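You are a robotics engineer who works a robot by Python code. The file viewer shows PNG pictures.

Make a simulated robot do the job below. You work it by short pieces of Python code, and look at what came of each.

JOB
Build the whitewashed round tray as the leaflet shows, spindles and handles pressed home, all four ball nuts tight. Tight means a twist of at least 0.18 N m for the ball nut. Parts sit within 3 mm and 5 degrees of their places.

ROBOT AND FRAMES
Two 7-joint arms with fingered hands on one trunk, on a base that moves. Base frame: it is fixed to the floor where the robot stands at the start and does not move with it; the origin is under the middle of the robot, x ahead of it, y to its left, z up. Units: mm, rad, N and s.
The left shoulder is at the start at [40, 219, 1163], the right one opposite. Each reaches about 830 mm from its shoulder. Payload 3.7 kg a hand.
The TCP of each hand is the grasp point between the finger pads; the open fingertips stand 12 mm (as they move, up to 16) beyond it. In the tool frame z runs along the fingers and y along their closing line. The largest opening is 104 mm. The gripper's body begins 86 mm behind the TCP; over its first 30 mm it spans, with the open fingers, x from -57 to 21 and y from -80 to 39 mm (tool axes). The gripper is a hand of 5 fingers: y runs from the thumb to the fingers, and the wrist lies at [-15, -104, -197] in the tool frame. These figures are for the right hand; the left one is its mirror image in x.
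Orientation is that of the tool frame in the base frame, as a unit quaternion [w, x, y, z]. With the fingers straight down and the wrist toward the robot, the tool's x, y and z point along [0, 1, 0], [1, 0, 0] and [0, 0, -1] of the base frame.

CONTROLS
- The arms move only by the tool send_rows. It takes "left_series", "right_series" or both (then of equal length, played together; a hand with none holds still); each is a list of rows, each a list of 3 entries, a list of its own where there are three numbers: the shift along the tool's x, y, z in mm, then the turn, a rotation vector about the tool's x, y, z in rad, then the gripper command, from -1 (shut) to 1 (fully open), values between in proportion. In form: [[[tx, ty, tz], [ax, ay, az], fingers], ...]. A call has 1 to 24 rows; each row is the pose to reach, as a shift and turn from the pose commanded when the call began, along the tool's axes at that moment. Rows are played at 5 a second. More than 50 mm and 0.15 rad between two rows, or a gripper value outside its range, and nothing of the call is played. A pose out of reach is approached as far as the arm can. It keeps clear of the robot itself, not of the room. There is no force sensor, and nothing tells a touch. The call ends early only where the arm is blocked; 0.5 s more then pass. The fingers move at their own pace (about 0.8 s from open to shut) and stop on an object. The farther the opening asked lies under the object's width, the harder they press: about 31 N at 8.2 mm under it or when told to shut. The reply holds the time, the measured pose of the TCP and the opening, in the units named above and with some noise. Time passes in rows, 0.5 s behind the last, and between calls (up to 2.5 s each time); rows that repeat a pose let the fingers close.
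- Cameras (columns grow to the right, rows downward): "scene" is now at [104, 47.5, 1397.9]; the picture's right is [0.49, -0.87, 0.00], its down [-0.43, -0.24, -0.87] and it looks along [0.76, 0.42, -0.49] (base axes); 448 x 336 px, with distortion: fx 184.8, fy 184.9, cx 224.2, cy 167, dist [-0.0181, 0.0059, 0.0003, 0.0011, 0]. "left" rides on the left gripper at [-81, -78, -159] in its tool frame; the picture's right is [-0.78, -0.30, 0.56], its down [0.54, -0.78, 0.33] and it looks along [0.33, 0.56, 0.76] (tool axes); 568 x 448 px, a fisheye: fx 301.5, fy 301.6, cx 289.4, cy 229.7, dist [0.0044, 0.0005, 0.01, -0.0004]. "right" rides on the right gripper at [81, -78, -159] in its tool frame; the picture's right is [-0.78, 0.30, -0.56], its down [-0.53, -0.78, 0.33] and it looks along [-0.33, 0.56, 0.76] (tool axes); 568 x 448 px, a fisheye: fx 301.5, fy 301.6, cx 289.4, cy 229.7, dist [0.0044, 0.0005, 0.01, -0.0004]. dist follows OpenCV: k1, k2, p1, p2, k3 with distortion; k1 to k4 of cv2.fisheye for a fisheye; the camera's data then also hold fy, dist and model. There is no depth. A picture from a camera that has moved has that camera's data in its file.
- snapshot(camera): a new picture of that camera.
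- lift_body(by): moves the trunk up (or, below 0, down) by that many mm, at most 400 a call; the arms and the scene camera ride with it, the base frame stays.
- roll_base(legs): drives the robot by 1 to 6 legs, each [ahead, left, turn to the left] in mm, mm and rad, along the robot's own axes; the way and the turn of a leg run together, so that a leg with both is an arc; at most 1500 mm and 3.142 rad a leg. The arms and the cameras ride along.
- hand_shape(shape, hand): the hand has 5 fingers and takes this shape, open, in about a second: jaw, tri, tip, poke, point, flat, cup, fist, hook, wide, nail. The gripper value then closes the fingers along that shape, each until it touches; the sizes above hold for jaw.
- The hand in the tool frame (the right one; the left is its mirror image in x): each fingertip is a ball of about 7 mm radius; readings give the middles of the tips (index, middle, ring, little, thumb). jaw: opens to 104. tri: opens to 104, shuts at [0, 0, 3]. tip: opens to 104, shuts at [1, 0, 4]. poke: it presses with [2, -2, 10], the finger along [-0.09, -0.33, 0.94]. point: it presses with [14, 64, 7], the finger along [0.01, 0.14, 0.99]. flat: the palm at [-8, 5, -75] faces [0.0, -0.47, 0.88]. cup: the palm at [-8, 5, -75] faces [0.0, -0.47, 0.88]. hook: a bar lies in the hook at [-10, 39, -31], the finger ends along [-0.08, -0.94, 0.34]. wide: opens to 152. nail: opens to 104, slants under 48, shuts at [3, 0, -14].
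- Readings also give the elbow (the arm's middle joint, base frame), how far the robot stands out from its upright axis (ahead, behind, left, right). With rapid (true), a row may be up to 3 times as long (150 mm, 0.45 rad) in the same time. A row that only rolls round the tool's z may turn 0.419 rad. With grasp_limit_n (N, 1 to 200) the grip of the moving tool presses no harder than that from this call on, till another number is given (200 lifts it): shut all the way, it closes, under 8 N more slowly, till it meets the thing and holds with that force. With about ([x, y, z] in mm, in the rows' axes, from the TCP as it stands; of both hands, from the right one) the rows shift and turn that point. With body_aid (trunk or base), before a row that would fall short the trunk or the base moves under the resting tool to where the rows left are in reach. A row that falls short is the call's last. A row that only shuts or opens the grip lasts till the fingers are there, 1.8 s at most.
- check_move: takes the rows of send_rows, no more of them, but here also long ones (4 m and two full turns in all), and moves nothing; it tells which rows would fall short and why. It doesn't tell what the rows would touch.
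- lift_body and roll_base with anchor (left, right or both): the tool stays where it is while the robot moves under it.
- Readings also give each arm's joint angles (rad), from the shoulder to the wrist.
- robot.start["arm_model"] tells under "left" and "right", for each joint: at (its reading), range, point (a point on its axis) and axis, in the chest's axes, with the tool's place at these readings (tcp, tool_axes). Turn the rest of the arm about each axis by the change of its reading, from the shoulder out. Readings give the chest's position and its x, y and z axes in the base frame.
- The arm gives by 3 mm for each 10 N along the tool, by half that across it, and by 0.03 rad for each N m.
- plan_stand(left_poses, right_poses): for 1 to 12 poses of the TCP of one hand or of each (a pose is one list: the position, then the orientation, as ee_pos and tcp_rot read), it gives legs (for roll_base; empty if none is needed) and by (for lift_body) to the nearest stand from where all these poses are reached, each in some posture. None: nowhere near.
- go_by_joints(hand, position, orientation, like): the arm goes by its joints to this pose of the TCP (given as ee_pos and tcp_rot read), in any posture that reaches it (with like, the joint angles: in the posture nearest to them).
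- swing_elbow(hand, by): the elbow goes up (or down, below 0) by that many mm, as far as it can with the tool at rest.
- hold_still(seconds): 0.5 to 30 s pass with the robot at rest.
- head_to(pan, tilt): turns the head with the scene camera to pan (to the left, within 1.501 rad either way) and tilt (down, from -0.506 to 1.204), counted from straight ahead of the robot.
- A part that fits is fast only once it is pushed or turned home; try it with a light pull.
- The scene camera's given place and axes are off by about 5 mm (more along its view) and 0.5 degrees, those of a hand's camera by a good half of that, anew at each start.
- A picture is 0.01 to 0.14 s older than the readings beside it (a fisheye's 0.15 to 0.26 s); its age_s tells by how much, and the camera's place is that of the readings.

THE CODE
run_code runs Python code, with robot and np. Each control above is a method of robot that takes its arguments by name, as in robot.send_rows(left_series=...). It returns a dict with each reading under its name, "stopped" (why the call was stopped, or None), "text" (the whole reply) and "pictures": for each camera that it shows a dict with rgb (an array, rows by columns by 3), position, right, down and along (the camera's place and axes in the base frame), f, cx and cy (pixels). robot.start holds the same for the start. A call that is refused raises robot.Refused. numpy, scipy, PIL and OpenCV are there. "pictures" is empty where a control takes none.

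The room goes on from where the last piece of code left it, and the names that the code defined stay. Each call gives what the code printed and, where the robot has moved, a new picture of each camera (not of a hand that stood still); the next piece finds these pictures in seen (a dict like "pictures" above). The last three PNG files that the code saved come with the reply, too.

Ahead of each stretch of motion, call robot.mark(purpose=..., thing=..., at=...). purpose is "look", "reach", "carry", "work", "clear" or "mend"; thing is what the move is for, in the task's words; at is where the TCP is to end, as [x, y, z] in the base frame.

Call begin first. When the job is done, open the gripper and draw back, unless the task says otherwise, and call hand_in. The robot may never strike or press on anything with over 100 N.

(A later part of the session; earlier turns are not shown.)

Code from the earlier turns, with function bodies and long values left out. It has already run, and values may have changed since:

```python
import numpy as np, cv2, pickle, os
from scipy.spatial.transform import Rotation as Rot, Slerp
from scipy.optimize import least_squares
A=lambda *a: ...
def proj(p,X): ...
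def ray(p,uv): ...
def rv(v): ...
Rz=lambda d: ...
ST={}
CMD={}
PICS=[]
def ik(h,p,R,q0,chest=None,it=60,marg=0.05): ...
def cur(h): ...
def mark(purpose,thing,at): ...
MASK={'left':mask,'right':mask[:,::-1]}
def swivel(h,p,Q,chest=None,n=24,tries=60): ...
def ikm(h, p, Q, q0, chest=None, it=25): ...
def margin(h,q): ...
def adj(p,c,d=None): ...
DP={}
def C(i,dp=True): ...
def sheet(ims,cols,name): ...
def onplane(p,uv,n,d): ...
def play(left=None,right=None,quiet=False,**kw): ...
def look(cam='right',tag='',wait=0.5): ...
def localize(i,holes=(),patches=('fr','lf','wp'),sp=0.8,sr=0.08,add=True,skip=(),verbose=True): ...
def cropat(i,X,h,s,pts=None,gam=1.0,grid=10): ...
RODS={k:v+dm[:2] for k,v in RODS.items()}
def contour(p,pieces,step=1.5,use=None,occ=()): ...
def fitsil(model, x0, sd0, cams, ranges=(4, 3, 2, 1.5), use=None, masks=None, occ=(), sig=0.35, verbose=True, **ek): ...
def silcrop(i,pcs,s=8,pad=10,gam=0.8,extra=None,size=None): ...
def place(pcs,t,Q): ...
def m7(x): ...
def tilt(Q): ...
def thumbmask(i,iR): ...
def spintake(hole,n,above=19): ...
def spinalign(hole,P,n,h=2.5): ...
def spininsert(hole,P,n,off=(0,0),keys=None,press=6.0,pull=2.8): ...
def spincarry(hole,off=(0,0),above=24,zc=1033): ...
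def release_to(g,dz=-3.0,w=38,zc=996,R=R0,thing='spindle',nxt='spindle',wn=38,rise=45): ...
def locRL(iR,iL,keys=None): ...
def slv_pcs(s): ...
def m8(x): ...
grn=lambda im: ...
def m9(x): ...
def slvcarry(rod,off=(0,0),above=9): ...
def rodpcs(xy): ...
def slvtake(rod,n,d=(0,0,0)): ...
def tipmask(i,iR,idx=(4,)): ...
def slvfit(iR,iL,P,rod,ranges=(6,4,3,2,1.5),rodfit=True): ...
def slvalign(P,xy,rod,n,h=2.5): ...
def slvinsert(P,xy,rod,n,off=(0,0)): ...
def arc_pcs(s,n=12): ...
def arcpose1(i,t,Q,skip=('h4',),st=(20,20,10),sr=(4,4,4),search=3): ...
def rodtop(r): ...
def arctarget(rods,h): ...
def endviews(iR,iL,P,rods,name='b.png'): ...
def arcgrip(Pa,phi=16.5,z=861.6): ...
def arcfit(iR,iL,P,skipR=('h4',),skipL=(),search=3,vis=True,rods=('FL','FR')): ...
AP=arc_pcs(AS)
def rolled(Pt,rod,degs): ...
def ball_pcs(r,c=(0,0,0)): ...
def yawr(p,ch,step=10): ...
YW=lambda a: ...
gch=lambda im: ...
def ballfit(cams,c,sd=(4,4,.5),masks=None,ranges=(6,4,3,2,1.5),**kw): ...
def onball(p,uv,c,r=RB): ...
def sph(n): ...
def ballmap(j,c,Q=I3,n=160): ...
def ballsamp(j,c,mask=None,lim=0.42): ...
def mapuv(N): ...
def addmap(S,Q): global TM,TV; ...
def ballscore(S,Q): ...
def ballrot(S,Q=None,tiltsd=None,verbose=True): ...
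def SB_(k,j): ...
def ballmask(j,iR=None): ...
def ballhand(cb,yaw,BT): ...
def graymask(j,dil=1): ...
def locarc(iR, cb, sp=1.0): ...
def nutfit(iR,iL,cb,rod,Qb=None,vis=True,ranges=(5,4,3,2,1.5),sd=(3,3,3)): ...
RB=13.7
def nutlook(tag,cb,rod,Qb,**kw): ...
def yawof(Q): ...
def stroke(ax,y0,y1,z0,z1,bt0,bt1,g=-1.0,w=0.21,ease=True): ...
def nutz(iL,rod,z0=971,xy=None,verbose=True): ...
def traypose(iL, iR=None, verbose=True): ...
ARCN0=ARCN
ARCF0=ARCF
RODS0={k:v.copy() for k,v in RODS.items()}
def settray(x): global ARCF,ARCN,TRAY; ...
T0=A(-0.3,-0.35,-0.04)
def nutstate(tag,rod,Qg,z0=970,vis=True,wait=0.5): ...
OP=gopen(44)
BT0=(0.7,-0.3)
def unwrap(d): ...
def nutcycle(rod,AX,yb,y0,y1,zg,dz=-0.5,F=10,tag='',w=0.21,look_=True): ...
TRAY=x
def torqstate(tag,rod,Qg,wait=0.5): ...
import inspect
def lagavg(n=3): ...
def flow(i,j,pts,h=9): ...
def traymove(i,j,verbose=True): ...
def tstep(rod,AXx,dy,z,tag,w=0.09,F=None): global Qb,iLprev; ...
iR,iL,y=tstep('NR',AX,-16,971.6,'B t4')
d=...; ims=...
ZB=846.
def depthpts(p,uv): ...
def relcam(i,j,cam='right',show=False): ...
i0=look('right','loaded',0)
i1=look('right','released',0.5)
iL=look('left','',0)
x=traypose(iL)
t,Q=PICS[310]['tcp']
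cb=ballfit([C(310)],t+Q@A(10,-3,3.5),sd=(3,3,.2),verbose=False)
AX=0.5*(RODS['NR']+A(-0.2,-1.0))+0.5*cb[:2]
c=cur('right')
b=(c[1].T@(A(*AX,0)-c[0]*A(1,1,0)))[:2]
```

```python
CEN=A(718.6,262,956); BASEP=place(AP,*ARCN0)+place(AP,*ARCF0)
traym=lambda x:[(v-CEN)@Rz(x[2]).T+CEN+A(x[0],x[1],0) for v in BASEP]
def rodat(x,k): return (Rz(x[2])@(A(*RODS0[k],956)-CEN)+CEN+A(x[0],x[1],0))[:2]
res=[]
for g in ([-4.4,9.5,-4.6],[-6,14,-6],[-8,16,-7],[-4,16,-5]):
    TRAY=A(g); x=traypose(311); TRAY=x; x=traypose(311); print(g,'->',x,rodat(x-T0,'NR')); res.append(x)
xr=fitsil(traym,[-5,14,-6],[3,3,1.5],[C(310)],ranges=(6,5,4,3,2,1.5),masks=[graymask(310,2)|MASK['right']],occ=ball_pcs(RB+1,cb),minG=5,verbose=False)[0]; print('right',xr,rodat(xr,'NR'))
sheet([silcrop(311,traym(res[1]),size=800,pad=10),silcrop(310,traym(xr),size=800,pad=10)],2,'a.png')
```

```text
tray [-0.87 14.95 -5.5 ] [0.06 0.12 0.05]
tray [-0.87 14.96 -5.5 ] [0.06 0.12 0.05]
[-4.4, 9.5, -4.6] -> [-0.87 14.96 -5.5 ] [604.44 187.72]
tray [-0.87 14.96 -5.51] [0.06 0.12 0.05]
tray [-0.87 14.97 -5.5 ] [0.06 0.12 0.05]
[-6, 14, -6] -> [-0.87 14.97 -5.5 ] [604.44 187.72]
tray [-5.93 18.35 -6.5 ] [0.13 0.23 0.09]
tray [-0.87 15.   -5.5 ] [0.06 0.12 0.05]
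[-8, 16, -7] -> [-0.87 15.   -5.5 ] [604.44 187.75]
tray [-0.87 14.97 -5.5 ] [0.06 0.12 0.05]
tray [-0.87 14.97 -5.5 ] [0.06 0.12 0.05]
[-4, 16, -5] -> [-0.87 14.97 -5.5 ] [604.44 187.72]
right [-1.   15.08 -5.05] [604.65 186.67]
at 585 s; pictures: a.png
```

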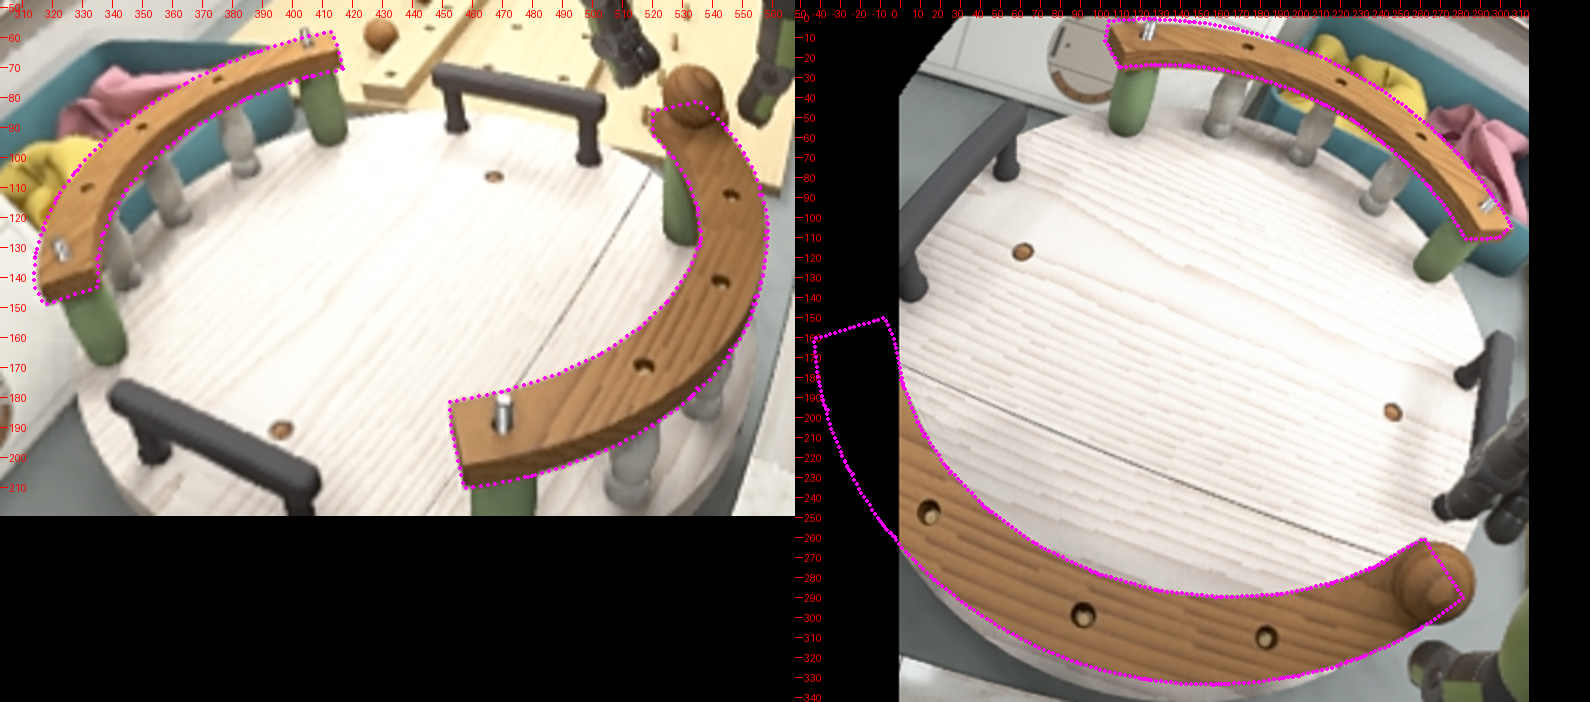

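```python
settray(res[1]-T0); AX=A(604.2,186.3)
c=cur('right'); b=(c[1].T@(A(*AX,0)-c[0]*A(1,1,0)))[:2]
mark('reach','ball nut',A(*AX,971.0)); play(right=stroke(AX,-18,40,971.6,971.0,b,BT0,g=OP,w=0.14))
iR=look('right','B regrip'); localize(iR,[],patches=('lf','wp'),add=False); t,Q=PICS[iR]['tcp']; d=DP[iR][:3]
cb=ballfit([C(iR)],A(*AX,968),sd=(3,3,.2),verbose=False); Qb,y=ballrot(ballsamp(iR,cb),None,tiltsd=2); print(cb,'tool',Q.T@(cb-t-d),'tcp',t+d,CMD['right'][0])
silcrop(iR,ball_pcs(RB,cb),size=600,pad=40,gam=0.7).save('a.png')
```

```text
right t=587.7 at [606.65 187.12 971.9 ] err [1.77 1.17 0.9 ] rot [-0.04 -0.25  0.15] open 44.2 q [ 1.98  0.47 -2.05  2.33  0.93 -0.91  1.44]
pic 312 right B regrip
loc 312 28 med 0.08 max 1.45 [ 1.06  0.5   0.6   0.05 -0.09 -0.01] []
ball yaw 139.6 tilt [ 0.88 -0.19] score 0.84 n 2950
[605.5  185.55 967.97] tool [ 0.4  -2.66  4.02] tcp [607.78 186.95 972.  ] [604.88 185.96 971.  ]
at 588 s; pictures: scene, right, a.png
```

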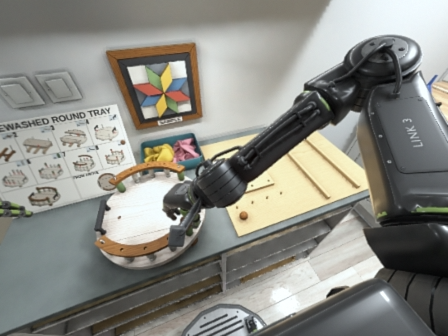

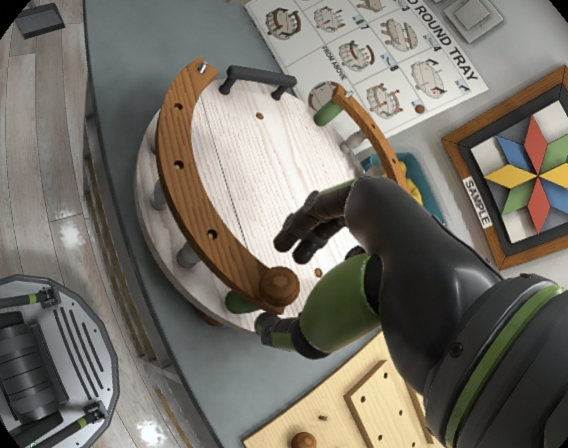

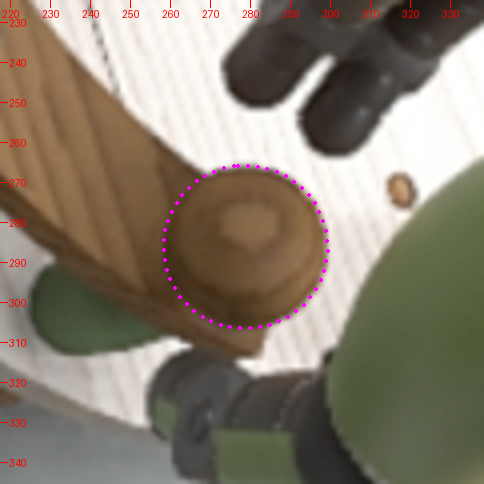

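```python
c=cur('right'); Q=c[1]; p=c[0]+Q@A(1.0,-1.5,0.8); AX=(p+Q@A(*BT0,0))[:2]; zt=p[2]
mark('work','ball nut',p); play(right=[(p,Q,OP-0.1),(p,Q,-1.0)],grasp_limit_n=200,quiet=True)
def torq2(tag,Qg,g=(0.7,-0.3,3.0),wait=0.5):
    iR=look('right',tag,wait); localize(iR,[],patches=('lf','wp'),add=False,verbose=False); t,Q=PICS[iR]['tcp']; d=DP.get(iR,np.zeros(6)); best=None
    for dx in (0,5,10,-4):
        cb=ballfit([C(iR)],t+d[:3]+Q@(A(g)+A(dx,0,0)),sd=(3,3,.3),masks=[tipmask(iR,iR,(4,))],ranges=(4,3,2,1.5),verbose=False); S=ballsamp(iR,cb)
        if best is None or len(S[0])>len(best[1][0])+30: best=(cb,S)
    cb,S=best; Qb,y=ballrot(S,Qg,tiltsd=2,verbose=False)
    if ballscore(S,Qb)<0.6: Qb,y=ballrot(S,None,tiltsd=2,verbose=False)
    xr=fitsil(traym,TRAY,[4,4,2],[C(iR)],ranges=(6,5,4,3,2,1.5),masks=[graymask(iR,2)|MASK['right']],occ=ball_pcs(RB+1,cb),minG=5,verbose=False)[0]; settray(xr)
    lag=np.degrees(Rot.from_matrix(Q@CMD['right'][1].T).as_rotvec())
    print(tag,'cmd %.1f'%yawof(CMD['right'][1]),'lag',lag,'camrot',d[3:],'nut yaw %.1f rel tray %.1f score %.2f'%(y,y-xr[2],ballscore(S,Qb)),'tray',xr,'cb',cb,'in tool',Q.T@(cb-t-d[:3]),PICS[iR]['tips'][[0,1,4]].tolist())
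    return iR,Qb,y-xr[2],cb
i0,Qb,y,cb=torq2('closed 31',Qb,wait=0)
play(right=stroke(AX,40,18,zt,zt,BT0,BT0,w=0.1,ease=False),quiet=True)
i1,Qb,y,cb1=torq2('22 deg',Rz(-10)@Qb)
sheet([silcrop(i0,ball_pcs(RB,cb),size=600,pad=40,gam=0.7),silcrop(i1,ball_pcs(RB,cb1),size=600,pad=40,gam=0.7)],2,'a.png')
```

```text
pic 313 right closed 31
closed 31 cmd 40.0 lag [-0.13 -0.19 -0.07] camrot [-0.07 -0.02  0.09] nut yaw 77.0 rel tray 82.0 score 0.16 tray [ 0.83 15.46 -5.  ] cb [601.14 190.57 966.76] in tool [ 5.74 -0.44  2.95] [[11.1, 14.0, 3.1], [-8.2, 15.6, 3.8], [1.3, -18.5, 1.5]]
pic 314 right 22 deg
22 deg cmd 18.0 lag [-0.24  0.09 -0.18] camrot [-0.05  0.31 -0.  ] nut yaw 59.4 rel tray 62.2 score 0.12 tray [ 0.71 20.91 -2.84] cb [599.48 195.76 965.75] in tool [10.13  0.91  2.94] [[10.7, 17.8, 3.3], [-9.4, 7.3, 0.4], [4.2, -18.3, 1.9]]
at 593 s; pictures: scene, right, a.png
```

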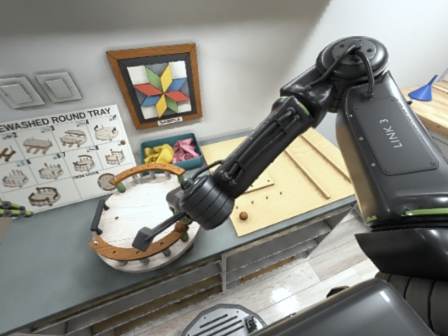

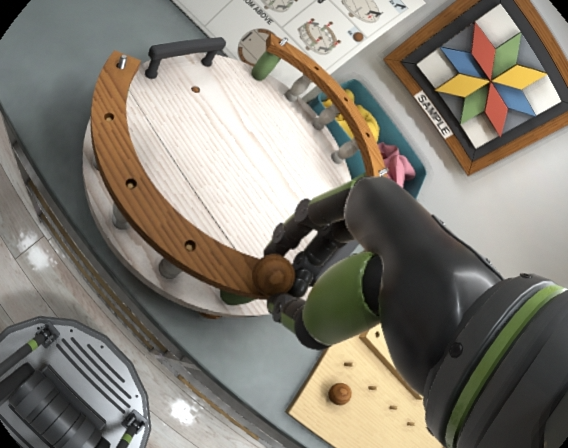

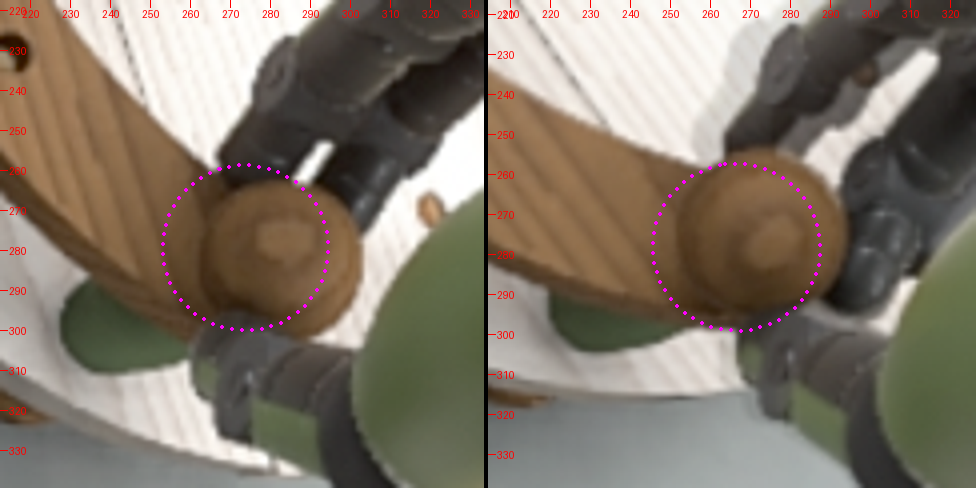

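```python
def findball(iR,Qg=None,g=(0.7,-0.3,3.0),starts=((0,0),(-3,0),(4,0),(7,1),(10,-2))):
    t,Q=PICS[iR]['tcp']; d=DP.get(iR,np.zeros(6)); out=[]; seen_=[]
    for dx,dy in starts:
        cb=ballfit([C(iR)],t+d[:3]+Q@(A(g)+A(dx,dy,0)),sd=(3,3,.3),masks=[tipmask(iR,iR,(4,))],ranges=(4,3,2,1.5),verbose=False)
        if any(np.linalg.norm(cb-s)<0.7 for s in seen_): continue
        seen_.append(cb); S=ballsamp(iR,cb)
        if len(S[0])<500: continue
        Qb,y=ballrot(S,Qg,tiltsd=2,verbose=False); sc=ballscore(S,Qb)
        if sc<0.6 and Qg is not None: Qb,y=ballrot(S,None,tiltsd=2,verbose=False); sc=ballscore(S,Qb)
        out.append((sc,cb,Qb,y))
        if sc>0.72: break
    sc,cb,Qb,y=max(out,key=lambda o:o[0]); return cb,Qb,y,sc,Q.T@(cb-t-d[:3])
def trayR(iR,cb,guess=None):
    best=None
    for g in ([TRAY] if guess is None else guess):
        g=A(g); nr=rodat(g,ROD); g=g+A(cb[0]-nr[0],cb[1]-nr[1],0)
        x,sd=fitsil(traym,g,[4,4,2],[C(iR)],ranges=(6,5,4,3,2,1.5),masks=[graymask(iR,2)|MASK['right']],occ=ball_pcs(RB+1,cb),minG=5,verbose=False)
        e=np.linalg.norm(rodat(x,ROD)-cb[:2])+30*sd[2]
        if best is None or e<best[0]: best=(e,x,sd)
    return best[1]
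ROD='NR'
i2=look('right','again',0); localize(i2,[],patches=('lf','wp'),add=False,verbose=False); iL=look('left','',0); localize(iL,[],patches=('lf','wp'),add=False,verbose=False)
ims=[]
for j in (312,313,314,i2):
    cb,Qb,y,sc,bt=findball(j,Rz(139)); x=trayR(j,cb,[[-1,15,-5],[0,18,-6.5]]); print(j,cb,'tool',bt,'yaw %.1f rel %.1f score %.2f'%(y,y-x[2],sc),'tray',x,rodat(x,'NR'))
    ims.append(silcrop(j,ball_pcs(RB,cb),size=500,pad=40,gam=0.7))
TRAY=x; traypose(iL)
ims.append(silcrop(iL,ball_pcs(RB,cb),size=500,pad=25,gam=0.7)); sheet(ims,3,'a.png')
```

```text
pic 315 right again
pic 316 left 
312 [604.96 185.61 968.74] tool [ 0.79 -3.03  3.26] yaw 139.5 rel 144.4 score 0.84 tray [ 0.65 14.97 -4.84] [606.63 186.15]
313 [606.46 186.03 967.05] tool [-1.16  0.73  2.69] yaw 141.3 rel 146.4 score 0.78 tray [ 0.82 15.43 -5.09] [606.42 187.09]
314 [601.71 192.54 965.66] tool [6.38 2.04 3.04] yaw 138.6 rel 146.0 score 0.54 tray [ 0.71 21.04 -7.41] [602.74 197.35]
315 [597.56 186.95 964.55] tool [ 1.64 -1.7   3.09] yaw 99.3 rel 105.9 score 0.35 tray [-3.42 17.15 -6.55] [599.9  191.74]
tray [-2.89 19.56 -7.18] [0.06 0.12 0.05]
at 593 s; pictures: a.png
```

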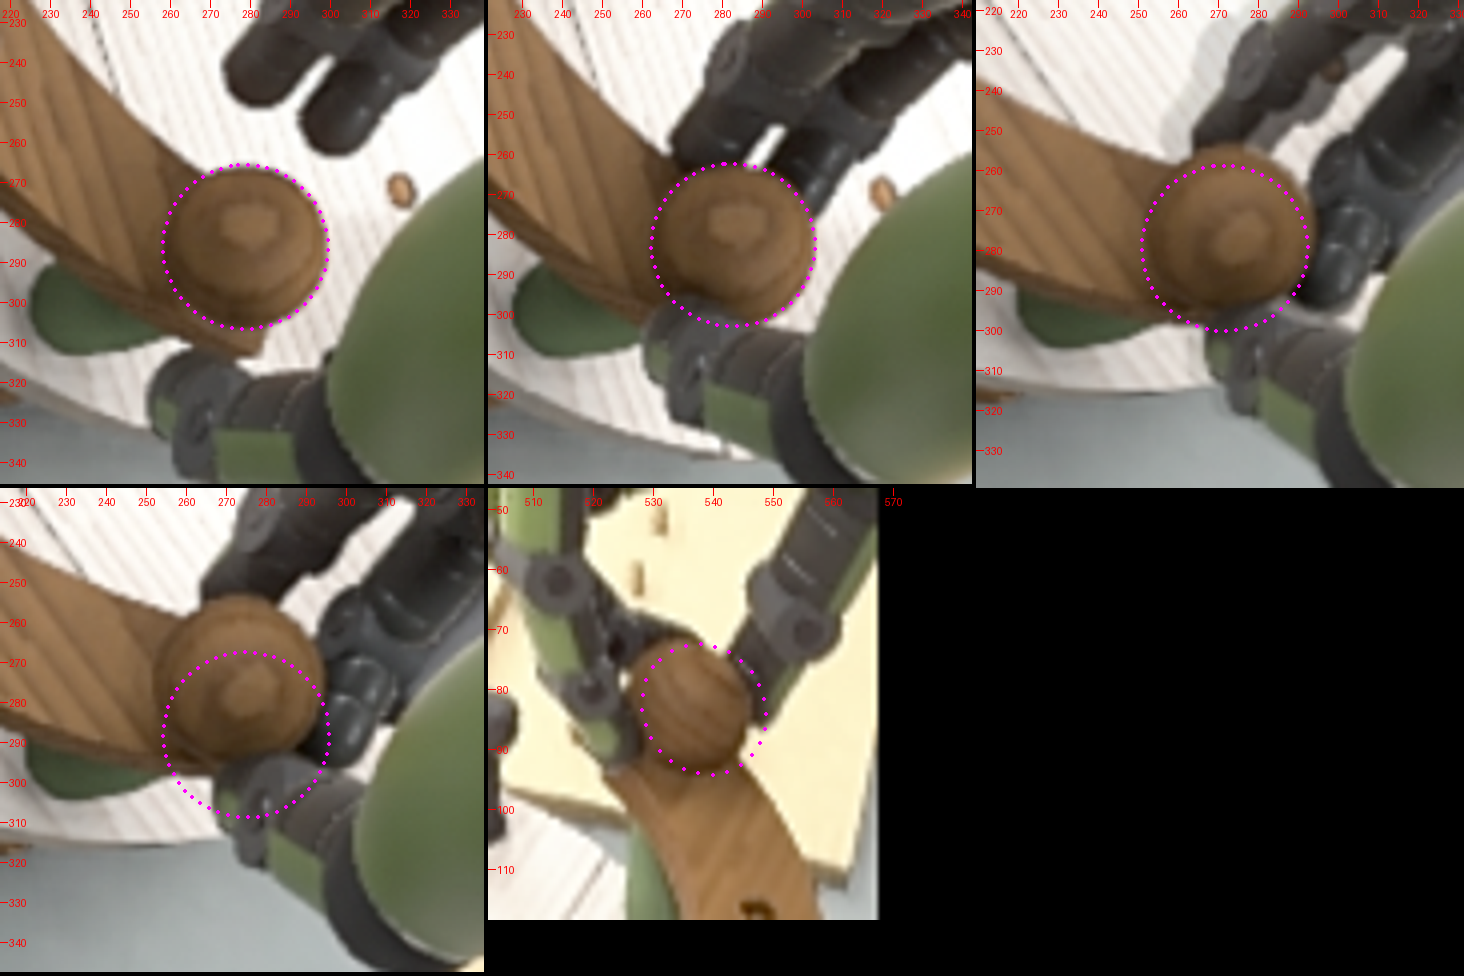

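```python
AM=robot.start['arm_model']['right']
def fk(q,h='right'):
    M=robot.start['arm_model'][h]; R=np.eye(3); t=np.zeros(3)
    for k in range(7):
        a=A(M['axis'][k]); a=a/np.linalg.norm(a); p=A(M['point'][k]); Rk=rv(a*(q[k]-M['at'][k])); t=t+R@(p-Rk@p); R=R@Rk
    Tz=np.array(M['tool_axes']).T; return t+R@A(M['tcp']),R@Tz
print(PICS[310]['chest'])
for p in PICS[268:]:
    if p['cam']!='right': continue
    t,Q=fk(p['q']); ch=p['chest']; 
    try: cp,cR=ch
    except: cp,cR=ch,np.eye(3)
    tt=cp+cR@t; QQ=cR@Q; e=np.degrees(Rot.from_matrix(p['tcp'][1]@QQ.T).as_rotvec()); d=DP.get(p['id'],np.zeros(6))
    print(p['id'],p['tag'][:14].ljust(14),'yaw %.0f'%yawof(p['tcp'][1]),'dpos',np.round(p['tcp'][0]-tt,1),'drot',np.round(e,2),'camz %.2f'%(e[2]+d[5]),'open',p['open'])
```

```text
(array([ 253.19,  196.09, 1186.9 ]), array([[ 1.,  0.,  0.],
       [-0.,  1.,  0.],
       [-0., -0.,  1.]]))
268 ball B on NR   yaw 148 dpos [ 0.6  2.2 -1.8] drot [-0.13  0.05 -0.09] camz -0.10 open 20.1
270 ball B on NR   yaw 148 dpos [ 2.1  0.9 -1.7] drot [-0.16  0.05 -0.04] camz -0.04 open 20.9
272 ball B on NR   yaw 148 dpos [ 2.2  0.4 -1.8] drot [-0.06  0.02 -0.04] camz -0.02 open 20.1
274 B stroke 1a    yaw 34 dpos [ 2.2  0.9 -1.3] drot [-0.1   0.1  -0.16] camz -0.15 open 19.5
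276 B stroke 1b    yaw -80 dpos [ 1.1 -0.1 -0.9] drot [-0.12  0.07  0.17] camz 0.16 open 19.5
278 B free 1       yaw 30 dpos [ 3.4  1.6 -0.9] drot [-0.08 -0.09  0.04] camz 0.07 open 44.3
280 B stroke 2     yaw -62 dpos [ 2.5  1.5 -1.4] drot [-0.09 -0.    0.07] camz 0.07 open 18.5
283 B pull         yaw -62 dpos [ 2.4  2.4 -1. ] drot [ 0.03  0.07 -0.14] camz -0.14 open 18.5
285 B stroke 3     yaw -62 dpos [ 1.8  1.  -1.3] drot [-0.04  0.13 -0.15] camz -0.15 open 16.7
287 B stroke 4     yaw -62 dpos [ 1.4  1.5 -1.9] drot [-0.1   0.21  0.01] camz 0.01 open 20.3
289 B stroke 5     yaw -62 dpos [ 1.9  0.5 -1.5] drot [-0.12  0.08 -0.01] camz -0.01 open 20.5
291 B stroke 6     yaw -62 dpos [ 1.9  1.4 -1.3] drot [-0.01  0.16 -0.05] camz -0.05 open 19.2
293 B stroke 7     yaw -62 dpos [-0.5  0.3 -0.7] drot [-0.12  0.3  -0.02] camz -0.02 open 17.9
295 B stroke 8     yaw -62 dpos [ 1.8  0.7 -2.8] drot [-0.16  0.14  0.08] camz 0.08 open 6.7
297 B free after s yaw 30 dpos [ 2.9  0.5 -0.3] drot [-0.04  0.16 -0.09] camz -0.07 open 43.1
299 open           yaw 30 dpos [ 0.9 -0.2 -0.8] drot [-0.1   0.    0.11] camz 0.12 open 43.1
300 closed         yaw 30 dpos [ 1.5 -0.4 -0.9] drot [-0.1   0.05 -0.03] camz -0.02 open 17.0
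301 10 deg         yaw 20 dpos [ 1.3 -0.3 -0.1] drot [-0.16  0.12 -0.03] camz -0.08 open 15.4
303 20 deg         yaw 10 dpos [ 1.3  1.2 -1.2] drot [-0.17  0.02 -0.11] camz -0.08 open 15.3
305 B t3           yaw -2 dpos [ 1.2  0.6 -1.2] drot [-0.18  0.11  0.05] camz 0.05 open 15.0
307 B t4           yaw -18 dpos [ 2.   0.7 -0.8] drot [-0.22  0.1  -0.06] camz -0.06 open 14.3
309 loaded         yaw -18 dpos [ 2.   0.7 -0.8] drot [-0.22  0.1  -0.06] camz -0.06 open 14.3
310 released       yaw -18 dpos [ 1.1 -0.9 -0.7] drot [-0.1   0.15 -0.05] camz -0.05 open 44.2
312 B regrip       yaw 40 dpos [ 2.9  1.3 -1.2] drot [-0.14  0.18 -0.18] camz -0.18 open 44.2
313 closed 31      yaw 40 dpos [ 2.6  1.2 -1.3] drot [-0.16  0.2  -0.07] camz 0.03 open 17.8
314 22 deg         yaw 18 dpos [2.9 3.2 0.1] drot [-0.1   0.02  0.11] camz 0.11 open 15.0
315 again          yaw 18 dpos [2.9 3.2 0.1] drot [-0.1   0.02  0.11] camz 0.16 open 15.0
at 593 s; pictures: none, as the robot has not moved
```

```python
for p in PICS[266:]:
    if p['cam']!='right': continue
    print(p['id'],p['tag'][:12].ljust(12),'t %.1f'%p['t'],'yaw %.2f'%yawof(p['tcp'][1]),p['tips'][[0,1,4]].tolist(),p['open'],p['q'].round(3).tolist())
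relcam(297,299); relcam(299,300); relcam(314,315)
```

```text
266 ball B at NR t 461.5 yaw 148.13 [[7.6, 18.3, 4.2], [-8.5, 15.5, 3.8], [0.2, -17.5, 3.0]] 20.1 [1.553, 0.44, -1.574, 1.642, 2.196, -1.454, -1.431]
268 ball B on NR t 462.9 yaw 148.13 [[7.6, 18.3, 4.2], [-8.5, 15.5, 3.8], [0.2, -17.5, 3.0]] 20.1 [1.543, 0.438, -1.578, 1.637, 2.187, -1.45, -1.438]
270 ball B on NR t 464.2 yaw 148.13 [[7.6, 18.3, 4.2], [-8.2, 14.9, 3.0], [-0.5, -18.9, 2.9]] 20.9 [1.538, 0.44, -1.58, 1.641, 2.182, -1.445, -1.438]
272 ball B on NR t 465.3 yaw 148.13 [[8.0, 17.5, 4.0], [-8.2, 14.9, 3.0], [-0.5, -18.9, 2.9]] 20.1 [1.536, 0.44, -1.58, 1.642, 2.18, -1.443, -1.438]
274 B stroke 1a  t 468.4 yaw 33.98 [[8.6, 16.3, 3.9], [-8.8, 14.5, 3.9], [-0.1, -18.7, 3.0]] 19.5 [1.716, 0.635, -1.775, 2.353, 0.946, -1.161, 1.29]
276 B stroke 1b  t 471.5 yaw -79.90 [[6.8, 18.5, 3.5], [-9.3, 14.3, 3.8], [0.2, -17.3, 3.3]] 19.5 [2.115, -0.106, -2.135, 1.819, 1.969, -1.546, 3.018]
278 B free 1     t 475.4 yaw 29.99 [[8.3, 29.0, 4.7], [-8.4, 29.5, 4.0], [-0.1, -30.3, 3.4]] 44.3 [2.061, 0.49, -2.126, 2.36, 0.92, -0.942, 1.62]
280 B stroke 2   t 484.5 yaw -61.97 [[8.5, 16.7, 4.2], [-8.8, 14.2, 3.9], [-1.1, -19.5, 3.4]] 18.5 [1.888, 0.052, -1.899, 1.953, 1.607, -1.803, 2.902]
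283 B pull       t 485.8 yaw -62.23 [[9.2, 17.3, 4.0], [-8.8, 14.2, 3.9], [-0.3, -18.4, 3.3]] 18.5 [1.946, 0.033, -1.943, 1.955, 1.648, -1.742, 2.899]
285 B stroke 3   t 497.9 yaw -62.23 [[9.1, 14.5, 4.9], [-9.7, 15.5, 4.4], [-0.3, -20.5, 3.1]] 16.7 [1.906, 0.049, -1.906, 1.951, 1.623, -1.785, 2.897]
287 B stroke 4   t 510.3 yaw -62.07 [[7.6, 16.6, 4.6], [-9.1, 15.9, 2.8], [0.4, -19.3, 3.5]] 20.3 [1.897, 0.042, -1.911, 1.946, 1.616, -1.787, 2.901]
289 B stroke 5   t 523.6 yaw -62.07 [[9.6, 16.3, 3.7], [-10.0, 15.0, 2.7], [-0.4, -19.2, 2.8]] 20.5 [1.908, 0.044, -1.915, 1.953, 1.62, -1.777, 2.904]
291 B stroke 6   t 537.2 yaw -61.71 [[8.9, 17.0, 5.0], [-8.9, 15.2, 4.6], [-0.9, -19.5, 3.3]] 19.2 [1.909, 0.038, -1.925, 1.95, 1.62, -1.772, 2.896]
293 B stroke 7   t 550.2 yaw -61.82 [[9.7, 16.0, 4.1], [-10.3, 14.5, 4.3], [-1.4, -19.1, 2.9]] 17.9 [1.922, 0.035, -1.927, 1.946, 1.628, -1.766, 2.894]
295 B stroke 8   t 563.0 yaw -62.07 [[8.5, 7.4, 1.9], [-9.1, 8.6, 3.3], [-0.4, 1.2, -1.5]] 6.7 [1.906, 0.047, -1.911, 1.946, 1.618, -1.784, 2.896]
297 B free after t 573.3 yaw 29.85 [[9.1, 29.0, 4.2], [-8.8, 29.1, 3.5], [-0.2, -30.0, 3.2]] 43.1 [2.035, 0.461, -2.004, 2.367, 0.998, -1.04, 1.604]
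299 open         t 574.6 yaw 29.85 [[9.1, 29.0, 4.2], [-8.8, 29.1, 3.5], [-0.2, -30.0, 3.2]] 43.1 [1.979, 0.463, -2.033, 2.363, 0.918, -1.045, 1.627]
300 closed       t 576.6 yaw 29.85 [[9.2, 14.5, 3.6], [-9.3, 12.0, 4.6], [-1.1, -21.0, 3.5]] 17.0 [1.979, 0.463, -2.033, 2.365, 0.916, -1.045, 1.627]
301 10 deg       t 578.0 yaw 20.07 [[9.2, 14.5, 3.6], [-11.0, 11.1, 3.1], [-3.6, -20.0, 1.9]] 15.4 [1.962, 0.403, -1.998, 2.363, 0.946, -1.19, 1.799]
303 20 deg       t 579.4 yaw 9.92 [[8.9, 14.1, 4.2], [-9.2, 11.6, 4.2], [-2.7, -20.7, 2.8]] 15.3 [1.957, 0.335, -1.981, 2.354, 0.99, -1.314, 1.983]
305 B t3         t 580.8 yaw -1.62 [[7.3, 14.7, 3.9], [-8.6, 11.7, 2.9], [-2.0, -21.6, 2.4]] 15.0 [1.941, 0.253, -1.946, 2.316, 1.079, -1.461, 2.162]
307 B t4         t 583.4 yaw -17.92 [[7.7, 12.7, 4.6], [-9.2, -1.6, -1.9], [0.4, -19.3, 1.8]] 14.3 [1.925, 0.162, -1.913, 2.236, 1.223, -1.6, 2.391]
309 loaded       t 583.4 yaw -17.92 [[7.7, 12.7, 4.6], [-9.2, -1.6, -1.9], [0.4, -19.3, 1.8]] 14.3 [1.925, 0.162, -1.913, 2.236, 1.223, -1.6, 2.391]
310 released     t 585.4 yaw -18.00 [[8.8, 28.5, 3.0], [-8.8, 29.0, 3.6], [-0.2, -30.2, 2.9]] 44.2 [1.923, 0.162, -1.913, 2.234, 1.223, -1.599, 2.391]
312 B regrip     t 588.2 yaw 39.93 [[8.8, 28.5, 3.0], [-8.8, 29.0, 3.6], [-0.2, -30.2, 2.9]] 44.2 [1.983, 0.476, -2.047, 2.334, 0.93, -0.908, 1.443]
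313 closed 31    t 590.0 yaw 39.93 [[11.1, 14.0, 3.1], [-8.2, 15.6, 3.8], [1.3, -18.5, 1.5]] 17.8 [1.977, 0.476, -2.046, 2.34, 0.92, -0.916, 1.452]
314 22 deg       t 592.1 yaw 17.82 [[10.7, 17.8, 3.3], [-9.4, 7.3, 0.4], [4.2, -18.3, 1.9]] 15.0 [1.95, 0.344, -1.984, 2.349, 0.958, -1.239, 1.868]
315 again        t 592.1 yaw 17.82 [[10.7, 17.8, 3.3], [-9.4, 7.3, 0.4], [4.2, -18.3, 1.9]] 15.0 [1.95, 0.344, -1.984, 2.349, 0.958, -1.239, 1.868]
rel 297 299 n 192 med 0.81 shift [  1.34  -3.15 -21.08] rot deg [0.008, -0.044, 0.071] sd [0.01, 0.009, 0.013] -> twist -0.04 Nm
rel 299 300 n 164 med 0.17 shift [ 0.39 -0.17 -0.26] rot deg [0.016, 0.016, 0.019] sd [0.008, 0.007, 0.011] -> twist -0.01 Nm
rel 314 315 n 146 med 0.17 shift [-0.05  0.08  0.14] rot deg [0.006, 0.001, 0.025] sd [0.008, 0.007, 0.012] -> twist -0.01 Nm
at 593 s; pictures: none, as the robot has not moved
```

```python
i0=look('right','loaded',0.5); lagavg(1)
c=cur('right'); mark('work','ball nut',c[0]); play(right=[(c[0],c[1],OP)],quiet=True)
i1=look('right','released',0.5); relcam(i0,i1); lagavg(1)
localize(i1,[],patches=('lf','wp'),add=False); iL=look('left','',0); localize(iL,[],patches=('lf','wp'),add=False,verbose=False); xl=traypose(iL); settray(xl-T0)
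cb,Qb,y,sc,bt=findball(i1,Rz(138),starts=((6,3),(8,1),(4,4),(10,3))); x=trayR(i1,cb); print(cb,'tool',bt,'yaw %.1f rel %.1f score %.2f'%(y,y-x[2],sc),'tray',x,rodat(x,'NR'))
sheet([cropat(i0,cb,(50,40),6),cropat(i1,cb,(50,40),6),silcrop(iL,ball_pcs(RB,cb),size=500,pad=25,gam=0.7)],3,'a.png')
```

```text
pic 317 right loaded
lag [-0.01 -0.32 -0.34] sd [0. 0. 0.] J [1.957, 0.346, -1.977, 2.346, 0.962, -1.239, 1.866] tips [[9.2, 13.6, 3.5], [-10.1, 2.8, 2.5], [1.7, 4.2, -1.1]]
pic 318 right released
rel 317 318 n 136 med 0.14 shift [-2.69  0.05 -1.71] rot deg [-0.052, 0.317, 0.229] sd [0.009, 0.008, 0.013] -> twist -0.13 Nm
lag [-0.08  0.08  0.07] sd [0. 0. 0.] J [1.951, 0.344, -1.981, 2.347, 0.958, -1.237, 1.866] tips [[8.6, 28.9, 4.6], [-9.2, 29.7, 4.7], [0.5, -30.4, 3.4]]
loc 318 16 med 0.20 max 1.41 [ 0.57 -0.45  0.65  0.03 -0.05 -0.07] []
pic 319 left 
tray [-6.27 21.43 -8.15] [0.07 0.13 0.16]
[602.23 195.3  968.04] tool [9.2  0.83 3.1 ] yaw -9.8 rel -4.7 score 0.32 tray [-0.94 12.92 -5.13] [604.58 184.68]
at 595 s; pictures: scene, right, a.png
```

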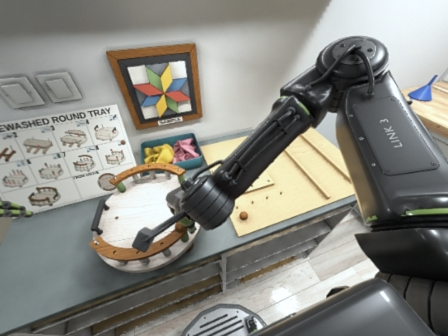

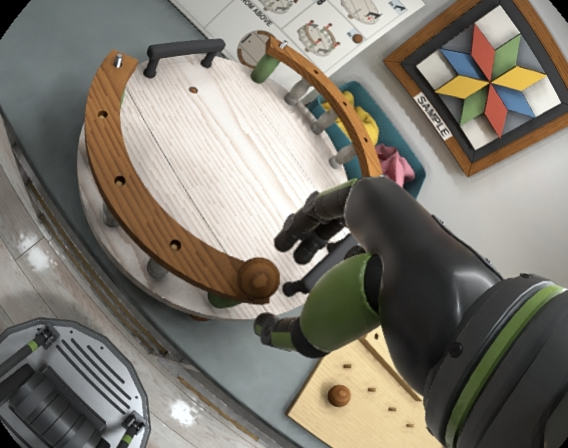

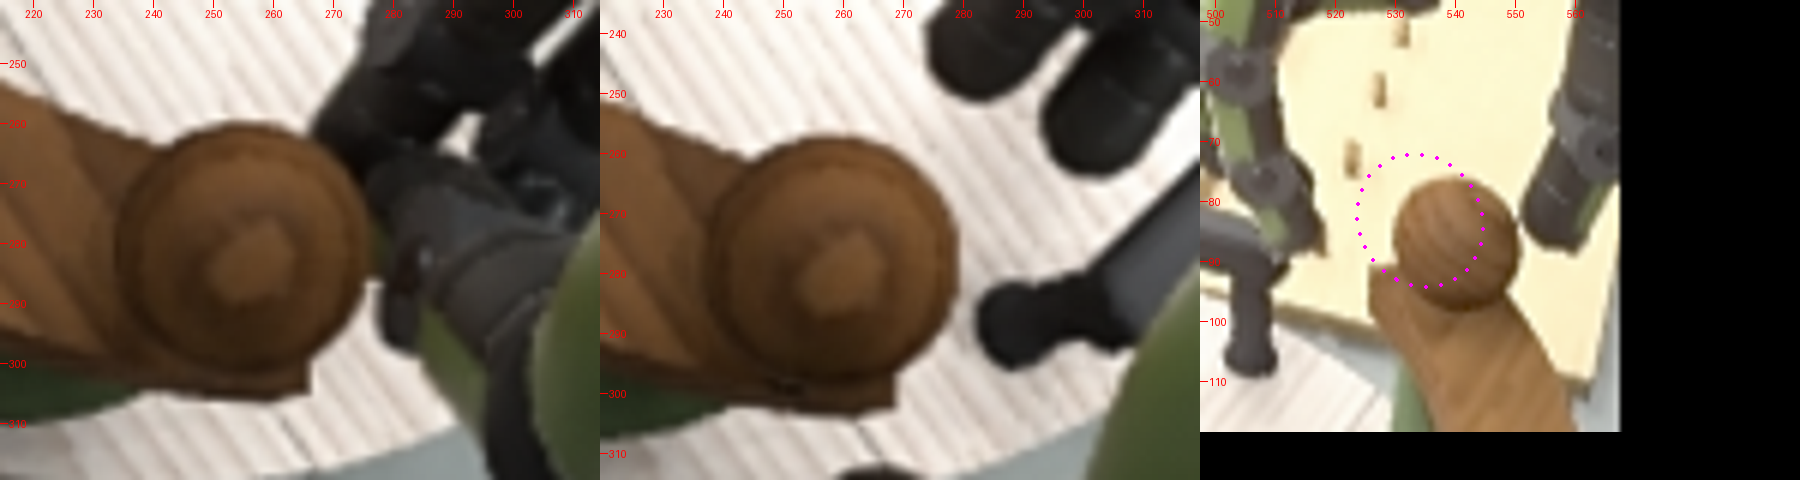

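```python
def trayfit(i,guesses,occ=None):
    cam=PICS[i]['cam']; out=[]
    for g in guesses:
        x,sd=fitsil(traym,A(g),[4,4,2],[C(i)],ranges=(6,5,4,3,2,1.5),masks=[graymask(i,2)|MASK[cam]],occ=occ,minG=5,verbose=False); out.append((sd[2],x))
    return min(out,key=lambda o:o[0])[1]
G=[[-6,22,-8],[-7,24,-9.5],[-5,21,-10],[-8,26,-8.5]]
xl=trayfit(319,G); xr=trayfit(318,G); print(xl,xr,rodat(xl-T0,'NR'),rodat(xr,'NR'))
settray(0.5*(xl-T0+xr)); print(RODS)
cb=ballfit([C(318),C(319)],A(*RODS['NR'],968),sd=(3,3,1),masks=[None,graymask(319,1)]); Qb,y=ballrot(ballsamp(318,cb),None,tiltsd=2); print(cb,y-TRAY[2])
sheet([silcrop(319,traym(xl)+ball_pcs(RB,cb),size=800,pad=10),silcrop(318,traym(xr)+ball_pcs(RB,cb),size=800,pad=10)],2,'a.png')
```

```text
Traceback (most recent call last):
  File "code214", line 7, in <module>
    xl=trayfit(319,G); xr=trayfit(318,G); print(xl,xr,rodat(xl-T0,'NR'),rodat(xr,'NR'))
  File "code214", line 4, in trayfit
    x,sd=fitsil(traym,A(g),[4,4,2],[C(i)],ranges=(6,5,4,3,2,1.5),masks=[graymask(i,2)|MASK[cam]],occ=occ,minG=5,verbose=False); out.append((sd[2],x))
         ~~~~~~^^^^^^^^^^^^^^^^^^^^^^^^^^^^^^^^^^^^^^^^^^^^^^^^^^^^^^^^^^^^^^^^^^^^^^^^^^^^^^^^^^^^^^^^^^^^^^^^^^^^^^^^^^^^^^^
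TypeError: 'NoneType' object is not iterable
at 595 s; pictures: none, as the robot has not moved
```

```python
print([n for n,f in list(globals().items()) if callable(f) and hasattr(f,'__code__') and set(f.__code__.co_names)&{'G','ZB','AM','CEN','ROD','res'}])
print(MASK['left'].shape,MASK['left'].dtype,MASK['left'].mean(),MASK['right'].mean())
def trayfit(i,guesses,occ=None):
    cam=PICS[i]['cam']; out=[]; mk=graymask(i,2)|MASK['right'] if cam=='right' else graymask(i,2)
    for g in guesses:
        r=fitsil(traym,A(g),[4,4,2],[C(i)],ranges=(6,5,4,3,2,1.5),masks=[mk],occ=occ,minG=5,verbose=False)
        if r is not None: out.append((r[1][2],r[0]))
    print(i,[(round(o[0],3),o[1].round(1).tolist()) for o in out])
    return min(out,key=lambda o:o[0])[1]
GS=[[-6,22,-8],[-7,24,-9.5],[-5,21,-10],[-8,26,-8.5]]
xl=trayfit(319,GS); xr=trayfit(318,GS); print(xl,xr,rodat(xl-T0,'NR'),rodat(xr,'NR'))
settray(0.5*(xl-T0+xr)); print(RODS)
cb=ballfit([C(318),C(319)],A(*RODS['NR'],968),sd=(3,3,1),masks=[graymask(318,0)*0,graymask(319,1)]); Qb,y=ballrot(ballsamp(318,cb),None,tiltsd=2); print(cb,y-TRAY[2])
sheet([silcrop(319,traym(xl)+ball_pcs(RB,cb),size=800,pad=10),silcrop(318,traym(xr)+ball_pcs(RB,cb),size=800,pad=10)],2,'a.png')
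```

```text
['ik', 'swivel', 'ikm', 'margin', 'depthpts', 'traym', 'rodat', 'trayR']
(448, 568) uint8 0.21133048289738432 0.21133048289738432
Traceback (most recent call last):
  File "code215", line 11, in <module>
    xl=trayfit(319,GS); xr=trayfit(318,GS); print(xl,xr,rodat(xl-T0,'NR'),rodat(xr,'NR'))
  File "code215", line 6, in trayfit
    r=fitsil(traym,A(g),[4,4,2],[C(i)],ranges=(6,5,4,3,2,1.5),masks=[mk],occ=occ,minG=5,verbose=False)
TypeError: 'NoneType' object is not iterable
at 595 s; pictures: none, as the robot has not moved
```

```python
import traceback,dis
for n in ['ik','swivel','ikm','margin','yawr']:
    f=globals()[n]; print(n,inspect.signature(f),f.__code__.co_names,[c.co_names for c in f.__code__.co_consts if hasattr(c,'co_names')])
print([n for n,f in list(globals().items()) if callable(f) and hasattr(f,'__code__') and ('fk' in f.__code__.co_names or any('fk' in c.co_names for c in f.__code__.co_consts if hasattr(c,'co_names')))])
try: fitsil(traym,A(GS[0]),[4,4,2],[C(319)],ranges=(6,5,4,3,2,1.5),masks=[graymask(319,2)],occ=None,minG=5,verbose=False)
except Exception as e:
    tb=e.__traceback__
    while tb: print(tb.tb_frame.f_code.co_name,tb.tb_lineno); tb=tb.tb_next
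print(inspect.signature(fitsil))
```

```text
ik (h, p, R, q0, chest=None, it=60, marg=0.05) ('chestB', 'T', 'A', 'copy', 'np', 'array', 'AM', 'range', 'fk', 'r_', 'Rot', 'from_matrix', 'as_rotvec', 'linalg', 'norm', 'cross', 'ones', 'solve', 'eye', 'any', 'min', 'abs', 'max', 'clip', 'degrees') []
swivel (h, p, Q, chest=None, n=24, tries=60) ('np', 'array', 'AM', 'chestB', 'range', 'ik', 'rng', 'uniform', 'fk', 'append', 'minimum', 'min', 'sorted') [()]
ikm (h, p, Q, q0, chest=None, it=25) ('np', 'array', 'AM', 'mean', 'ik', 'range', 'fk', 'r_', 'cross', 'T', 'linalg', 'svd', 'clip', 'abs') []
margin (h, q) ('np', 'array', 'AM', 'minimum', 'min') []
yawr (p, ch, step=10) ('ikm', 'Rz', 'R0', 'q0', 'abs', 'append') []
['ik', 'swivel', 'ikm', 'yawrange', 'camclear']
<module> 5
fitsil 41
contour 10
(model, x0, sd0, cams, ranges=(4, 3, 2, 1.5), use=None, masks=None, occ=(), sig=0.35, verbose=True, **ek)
at 595 s; pictures: none, as the robot has not moved
```

```python
def show(f,around='fk',n=40):
    ins=list(dis.get_instructions(f))
    for k,i in enumerate(ins):
        if i.argval==around:
            print(f.__name__,' '.join((i.opname.split('_')[0][:2]+':'+str(i.argrepr or i.opname)) for i in ins[k:k+n]))
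show(ik,n=120); show(ikm,n=70); show(swivel,n=40); show(ik,'AM',10); show(margin,'AM',8)
```

```text
ik LO:fk + NULL LO:h, q LO:True CA:CALL UN:UNPACK_SEQUENCE ST:x, Q ST:P ST:Ax LO:np LO:r_ LO:p, x BI:- LO:300 BI:/ LO:Rot LO:from_matrix + NULL|self LO:R, Q LO:T BI:@ CA:CALL LO:as_rotvec + NULL|self CA:CALL BU:BUILD_TUPLE BI:BINARY_SUBSCR ST:e LO:np LO:linalg LO:norm + NULL|self LO:e CA:CALL LO:0.001 CO:bool(<) PO:to L4 PO:POP_TOP EX:EXTENDED_ARG JU:to L10 LO:np LO:r_ LO:np LO:cross + NULL|self LO:Ax LO:x LO:P BI:- CA:CALL LO:T LO:300 BI:/ LO:Ax LO:T BU:BUILD_TUPLE BI:BINARY_SUBSCR ST:J LO:np LO:ones + NULL|self LO:7 CA:CALL ST:w LO:range + NULL LO:2 CA:CALL GE:GET_ITER FO:to L7 ST:k LO:J LO:w BI:* ST:Jw LO:w LO:Jw LO:T LO:np LO:linalg LO:solve + NULL|self LO:Jw LO:Jw LO:T BI:@ LO:0.001 LO:np LO:eye + NULL|self LO:6 CA:CALL BI:* BI:+ LO:e CA:CALL BI:@ BI:* ST:dq LO:q, lo LO:1e-06 BI:+ CO:<= LO:dq LO:0 CO:< BI:& LO:q, hi LO:1e-06 BI:- CO:>= LO:dq LO:0 CO:> BI:& BI:| ST:bad LO:bad LO:any + NULL|self CA:CALL TO:TO_BOOL PO:to L6 PO:POP_TOP JU:to L8 LO:0 LO:w LO:bad ST:STORE_SUBSCR JU:to L5
ikm LO:fk + NULL LO:h, q LO:True CA:CALL UN:UNPACK_SEQUENCE ST:x, Qq ST:P ST:Ax LO:np LO:r_ LO:np LO:cross + NULL|self LO:Ax LO:x, P BI:- CA:CALL LO:T LO:300 BI:/ LO:Ax LO:T BU:BUILD_TUPLE BI:BINARY_SUBSCR ST:J LO:np LO:linalg LO:svd + NULL|self LO:J CA:CALL LO:2 BI:BINARY_SUBSCR LO:-1 BI:BINARY_SUBSCR ST:n LO:q, mid BI:- LO:hw BI:/ LO:5 BI:** UN:UNARY_NEGATIVE LO:hw BI:/ ST:gr LO:np LO:clip + NULL|self LO:n LO:gr BI:@ LO:1.0 BI:* LO:-0.06 LO:0.06 CA:CALL ST:s LO:abs + NULL LO:s CA:CALL LO:0.002 CO:bool(<) PO:to L2 PO:POP_TOP JU:to L4 LO:ik + NULL LO:h, p LO:Q, q LO:n LO:s BI:* BI:+
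swivel LO:fk + NULL LO:h, q LO:True CA:CALL LO:2 BI:BINARY_SUBSCR ST:P, out LO:append + NULL|self LO:c, C LO:P LO:3 BI:BINARY_SUBSCR BI:@ BI:+ LO:q LO:np LO:minimum + NULL|self LO:q, rg LO:None LO:None BU:BUILD_SLICE LO:0 BU:BUILD_TUPLE BI:BINARY_SUBSCR BI:- LO:rg LO:None LO:None BU:BUILD_SLICE LO:1 BU:BUILD_TUPLE BI:BINARY_SUBSCR LO:q BI:- CA:CALL LO:min + NULL|self CA:CALL BU:BUILD_TUPLE CA:CALL PO:POP_TOP
ik LO:AM LO:h BI:BINARY_SUBSCR LO:'range' BI:BINARY_SUBSCR CA:CALL ST:rg, rg LO:None LO:None BU:BUILD_SLICE
margin LO:AM LO:h BI:BINARY_SUBSCR LO:'range' BI:BINARY_SUBSCR CA:CALL ST:rg LO:np
at 595 s; pictures: none, as the robot has not moved
```

```python
AM=robot.start['arm_model']
def fk(h,q,full=False):
    M=AM[h]; R=np.eye(3); t=np.zeros(3); P=[]; Ax=[]
    for k in range(7):
        a=A(M['axis'][k]); a=a/np.linalg.norm(a); p=A(M['point'][k]); P.append(t+R@p); Ax.append(R@a); Rk=rv(a*(q[k]-M['at'][k])); t=t+R@(p-Rk@p); R=R@Rk
    x=t+R@A(M['tcp']); Q=R@Rot.from_matrix(np.array(M['tool_axes']).T).as_matrix()
    return (x,Q,np.array(P),np.array(Ax)) if full else (x,Q)
print(ikm('right',*cur('right')[:2],A(ST['right_joint angles'])),ST['right_joint angles'])
def trayfit(i,guesses,occ=()):
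    cam=PICS[i]['cam']; out=[]; mk=graymask(i,2)|MASK['right'] if cam=='right' else graymask(i,2)
    for g in guesses:
        r=fitsil(traym,A(g),[4,4,2],[C(i)],ranges=(6,5,4,3,2,1.5),masks=[mk],occ=occ,minG=5,verbose=False)
        if r is not None: out.append((r[1][2],r[0]))
    print(i,[(round(float(o[0]),3),o[1].round(1).tolist()) for o in out])
    return min(out,key=lambda o:o[0])[1]
xl=trayfit(319,GS); xr=trayfit(318,GS); print(xl,xr,rodat(xl-T0,'NR'),rodat(xr,'NR'))
settray(0.5*(xl-T0+xr)); print(RODS)
cb=ballfit([C(318),C(319)],A(*RODS['NR'],968),sd=(3,3,1),masks=[graymask(318,0)*0,graymask(319,1)]); Qb,y=ballrot(ballsamp(318,cb),None,tiltsd=2); print(cb,y-TRAY[2])
sheet([silcrop(319,traym(xl)+ball_pcs(RB,cb),size=800,pad=10),silcrop(318,traym(xr)+ball_pcs(RB,cb),size=800,pad=10)],2,'a.png')
```

```text
(array([ 1.71,  0.42, -1.78,  2.35,  0.91, -1.43,  1.71]), np.float64(0.11937771643678992), np.float64(0.020375515207785497)) [1.951, 0.344, -1.981, 2.347, 0.958, -1.237, 1.866]
319 [(0.053, [-6.2, 21.5, -9.4]), (0.053, [-6.2, 21.5, -9.4]), (0.053, [-6.2, 21.5, -9.4]), (0.053, [-6.2, 21.5, -9.4])]
318 [(0.06, [-5.4, 22.0, -8.8]), (0.061, [-5.4, 22.0, -8.8]), (0.061, [-5.4, 22.0, -8.8]), (0.061, [-5.4, 22.0, -8.8])]
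[-6.23 21.53 -9.37] [-5.37 21.97 -8.82] [593.28 202.16] [594.59 201.18]
{'FL': array([832.2, 366.7]), 'FR': array([800.45, 167.97]), 'NL': array([625.79, 400.13]), 'NR': array([593.93, 201.67])}
fit [593.75 200.73 967.7 ] sd [0.12 0.08 0.19] n [89, 46] med 0.24
ball yaw 165.3 tilt [0.45 0.54] score 0.82 n 2952
[593.75 200.73 967.7 ] 174.36777167682303
at 595 s; pictures: a.png
```

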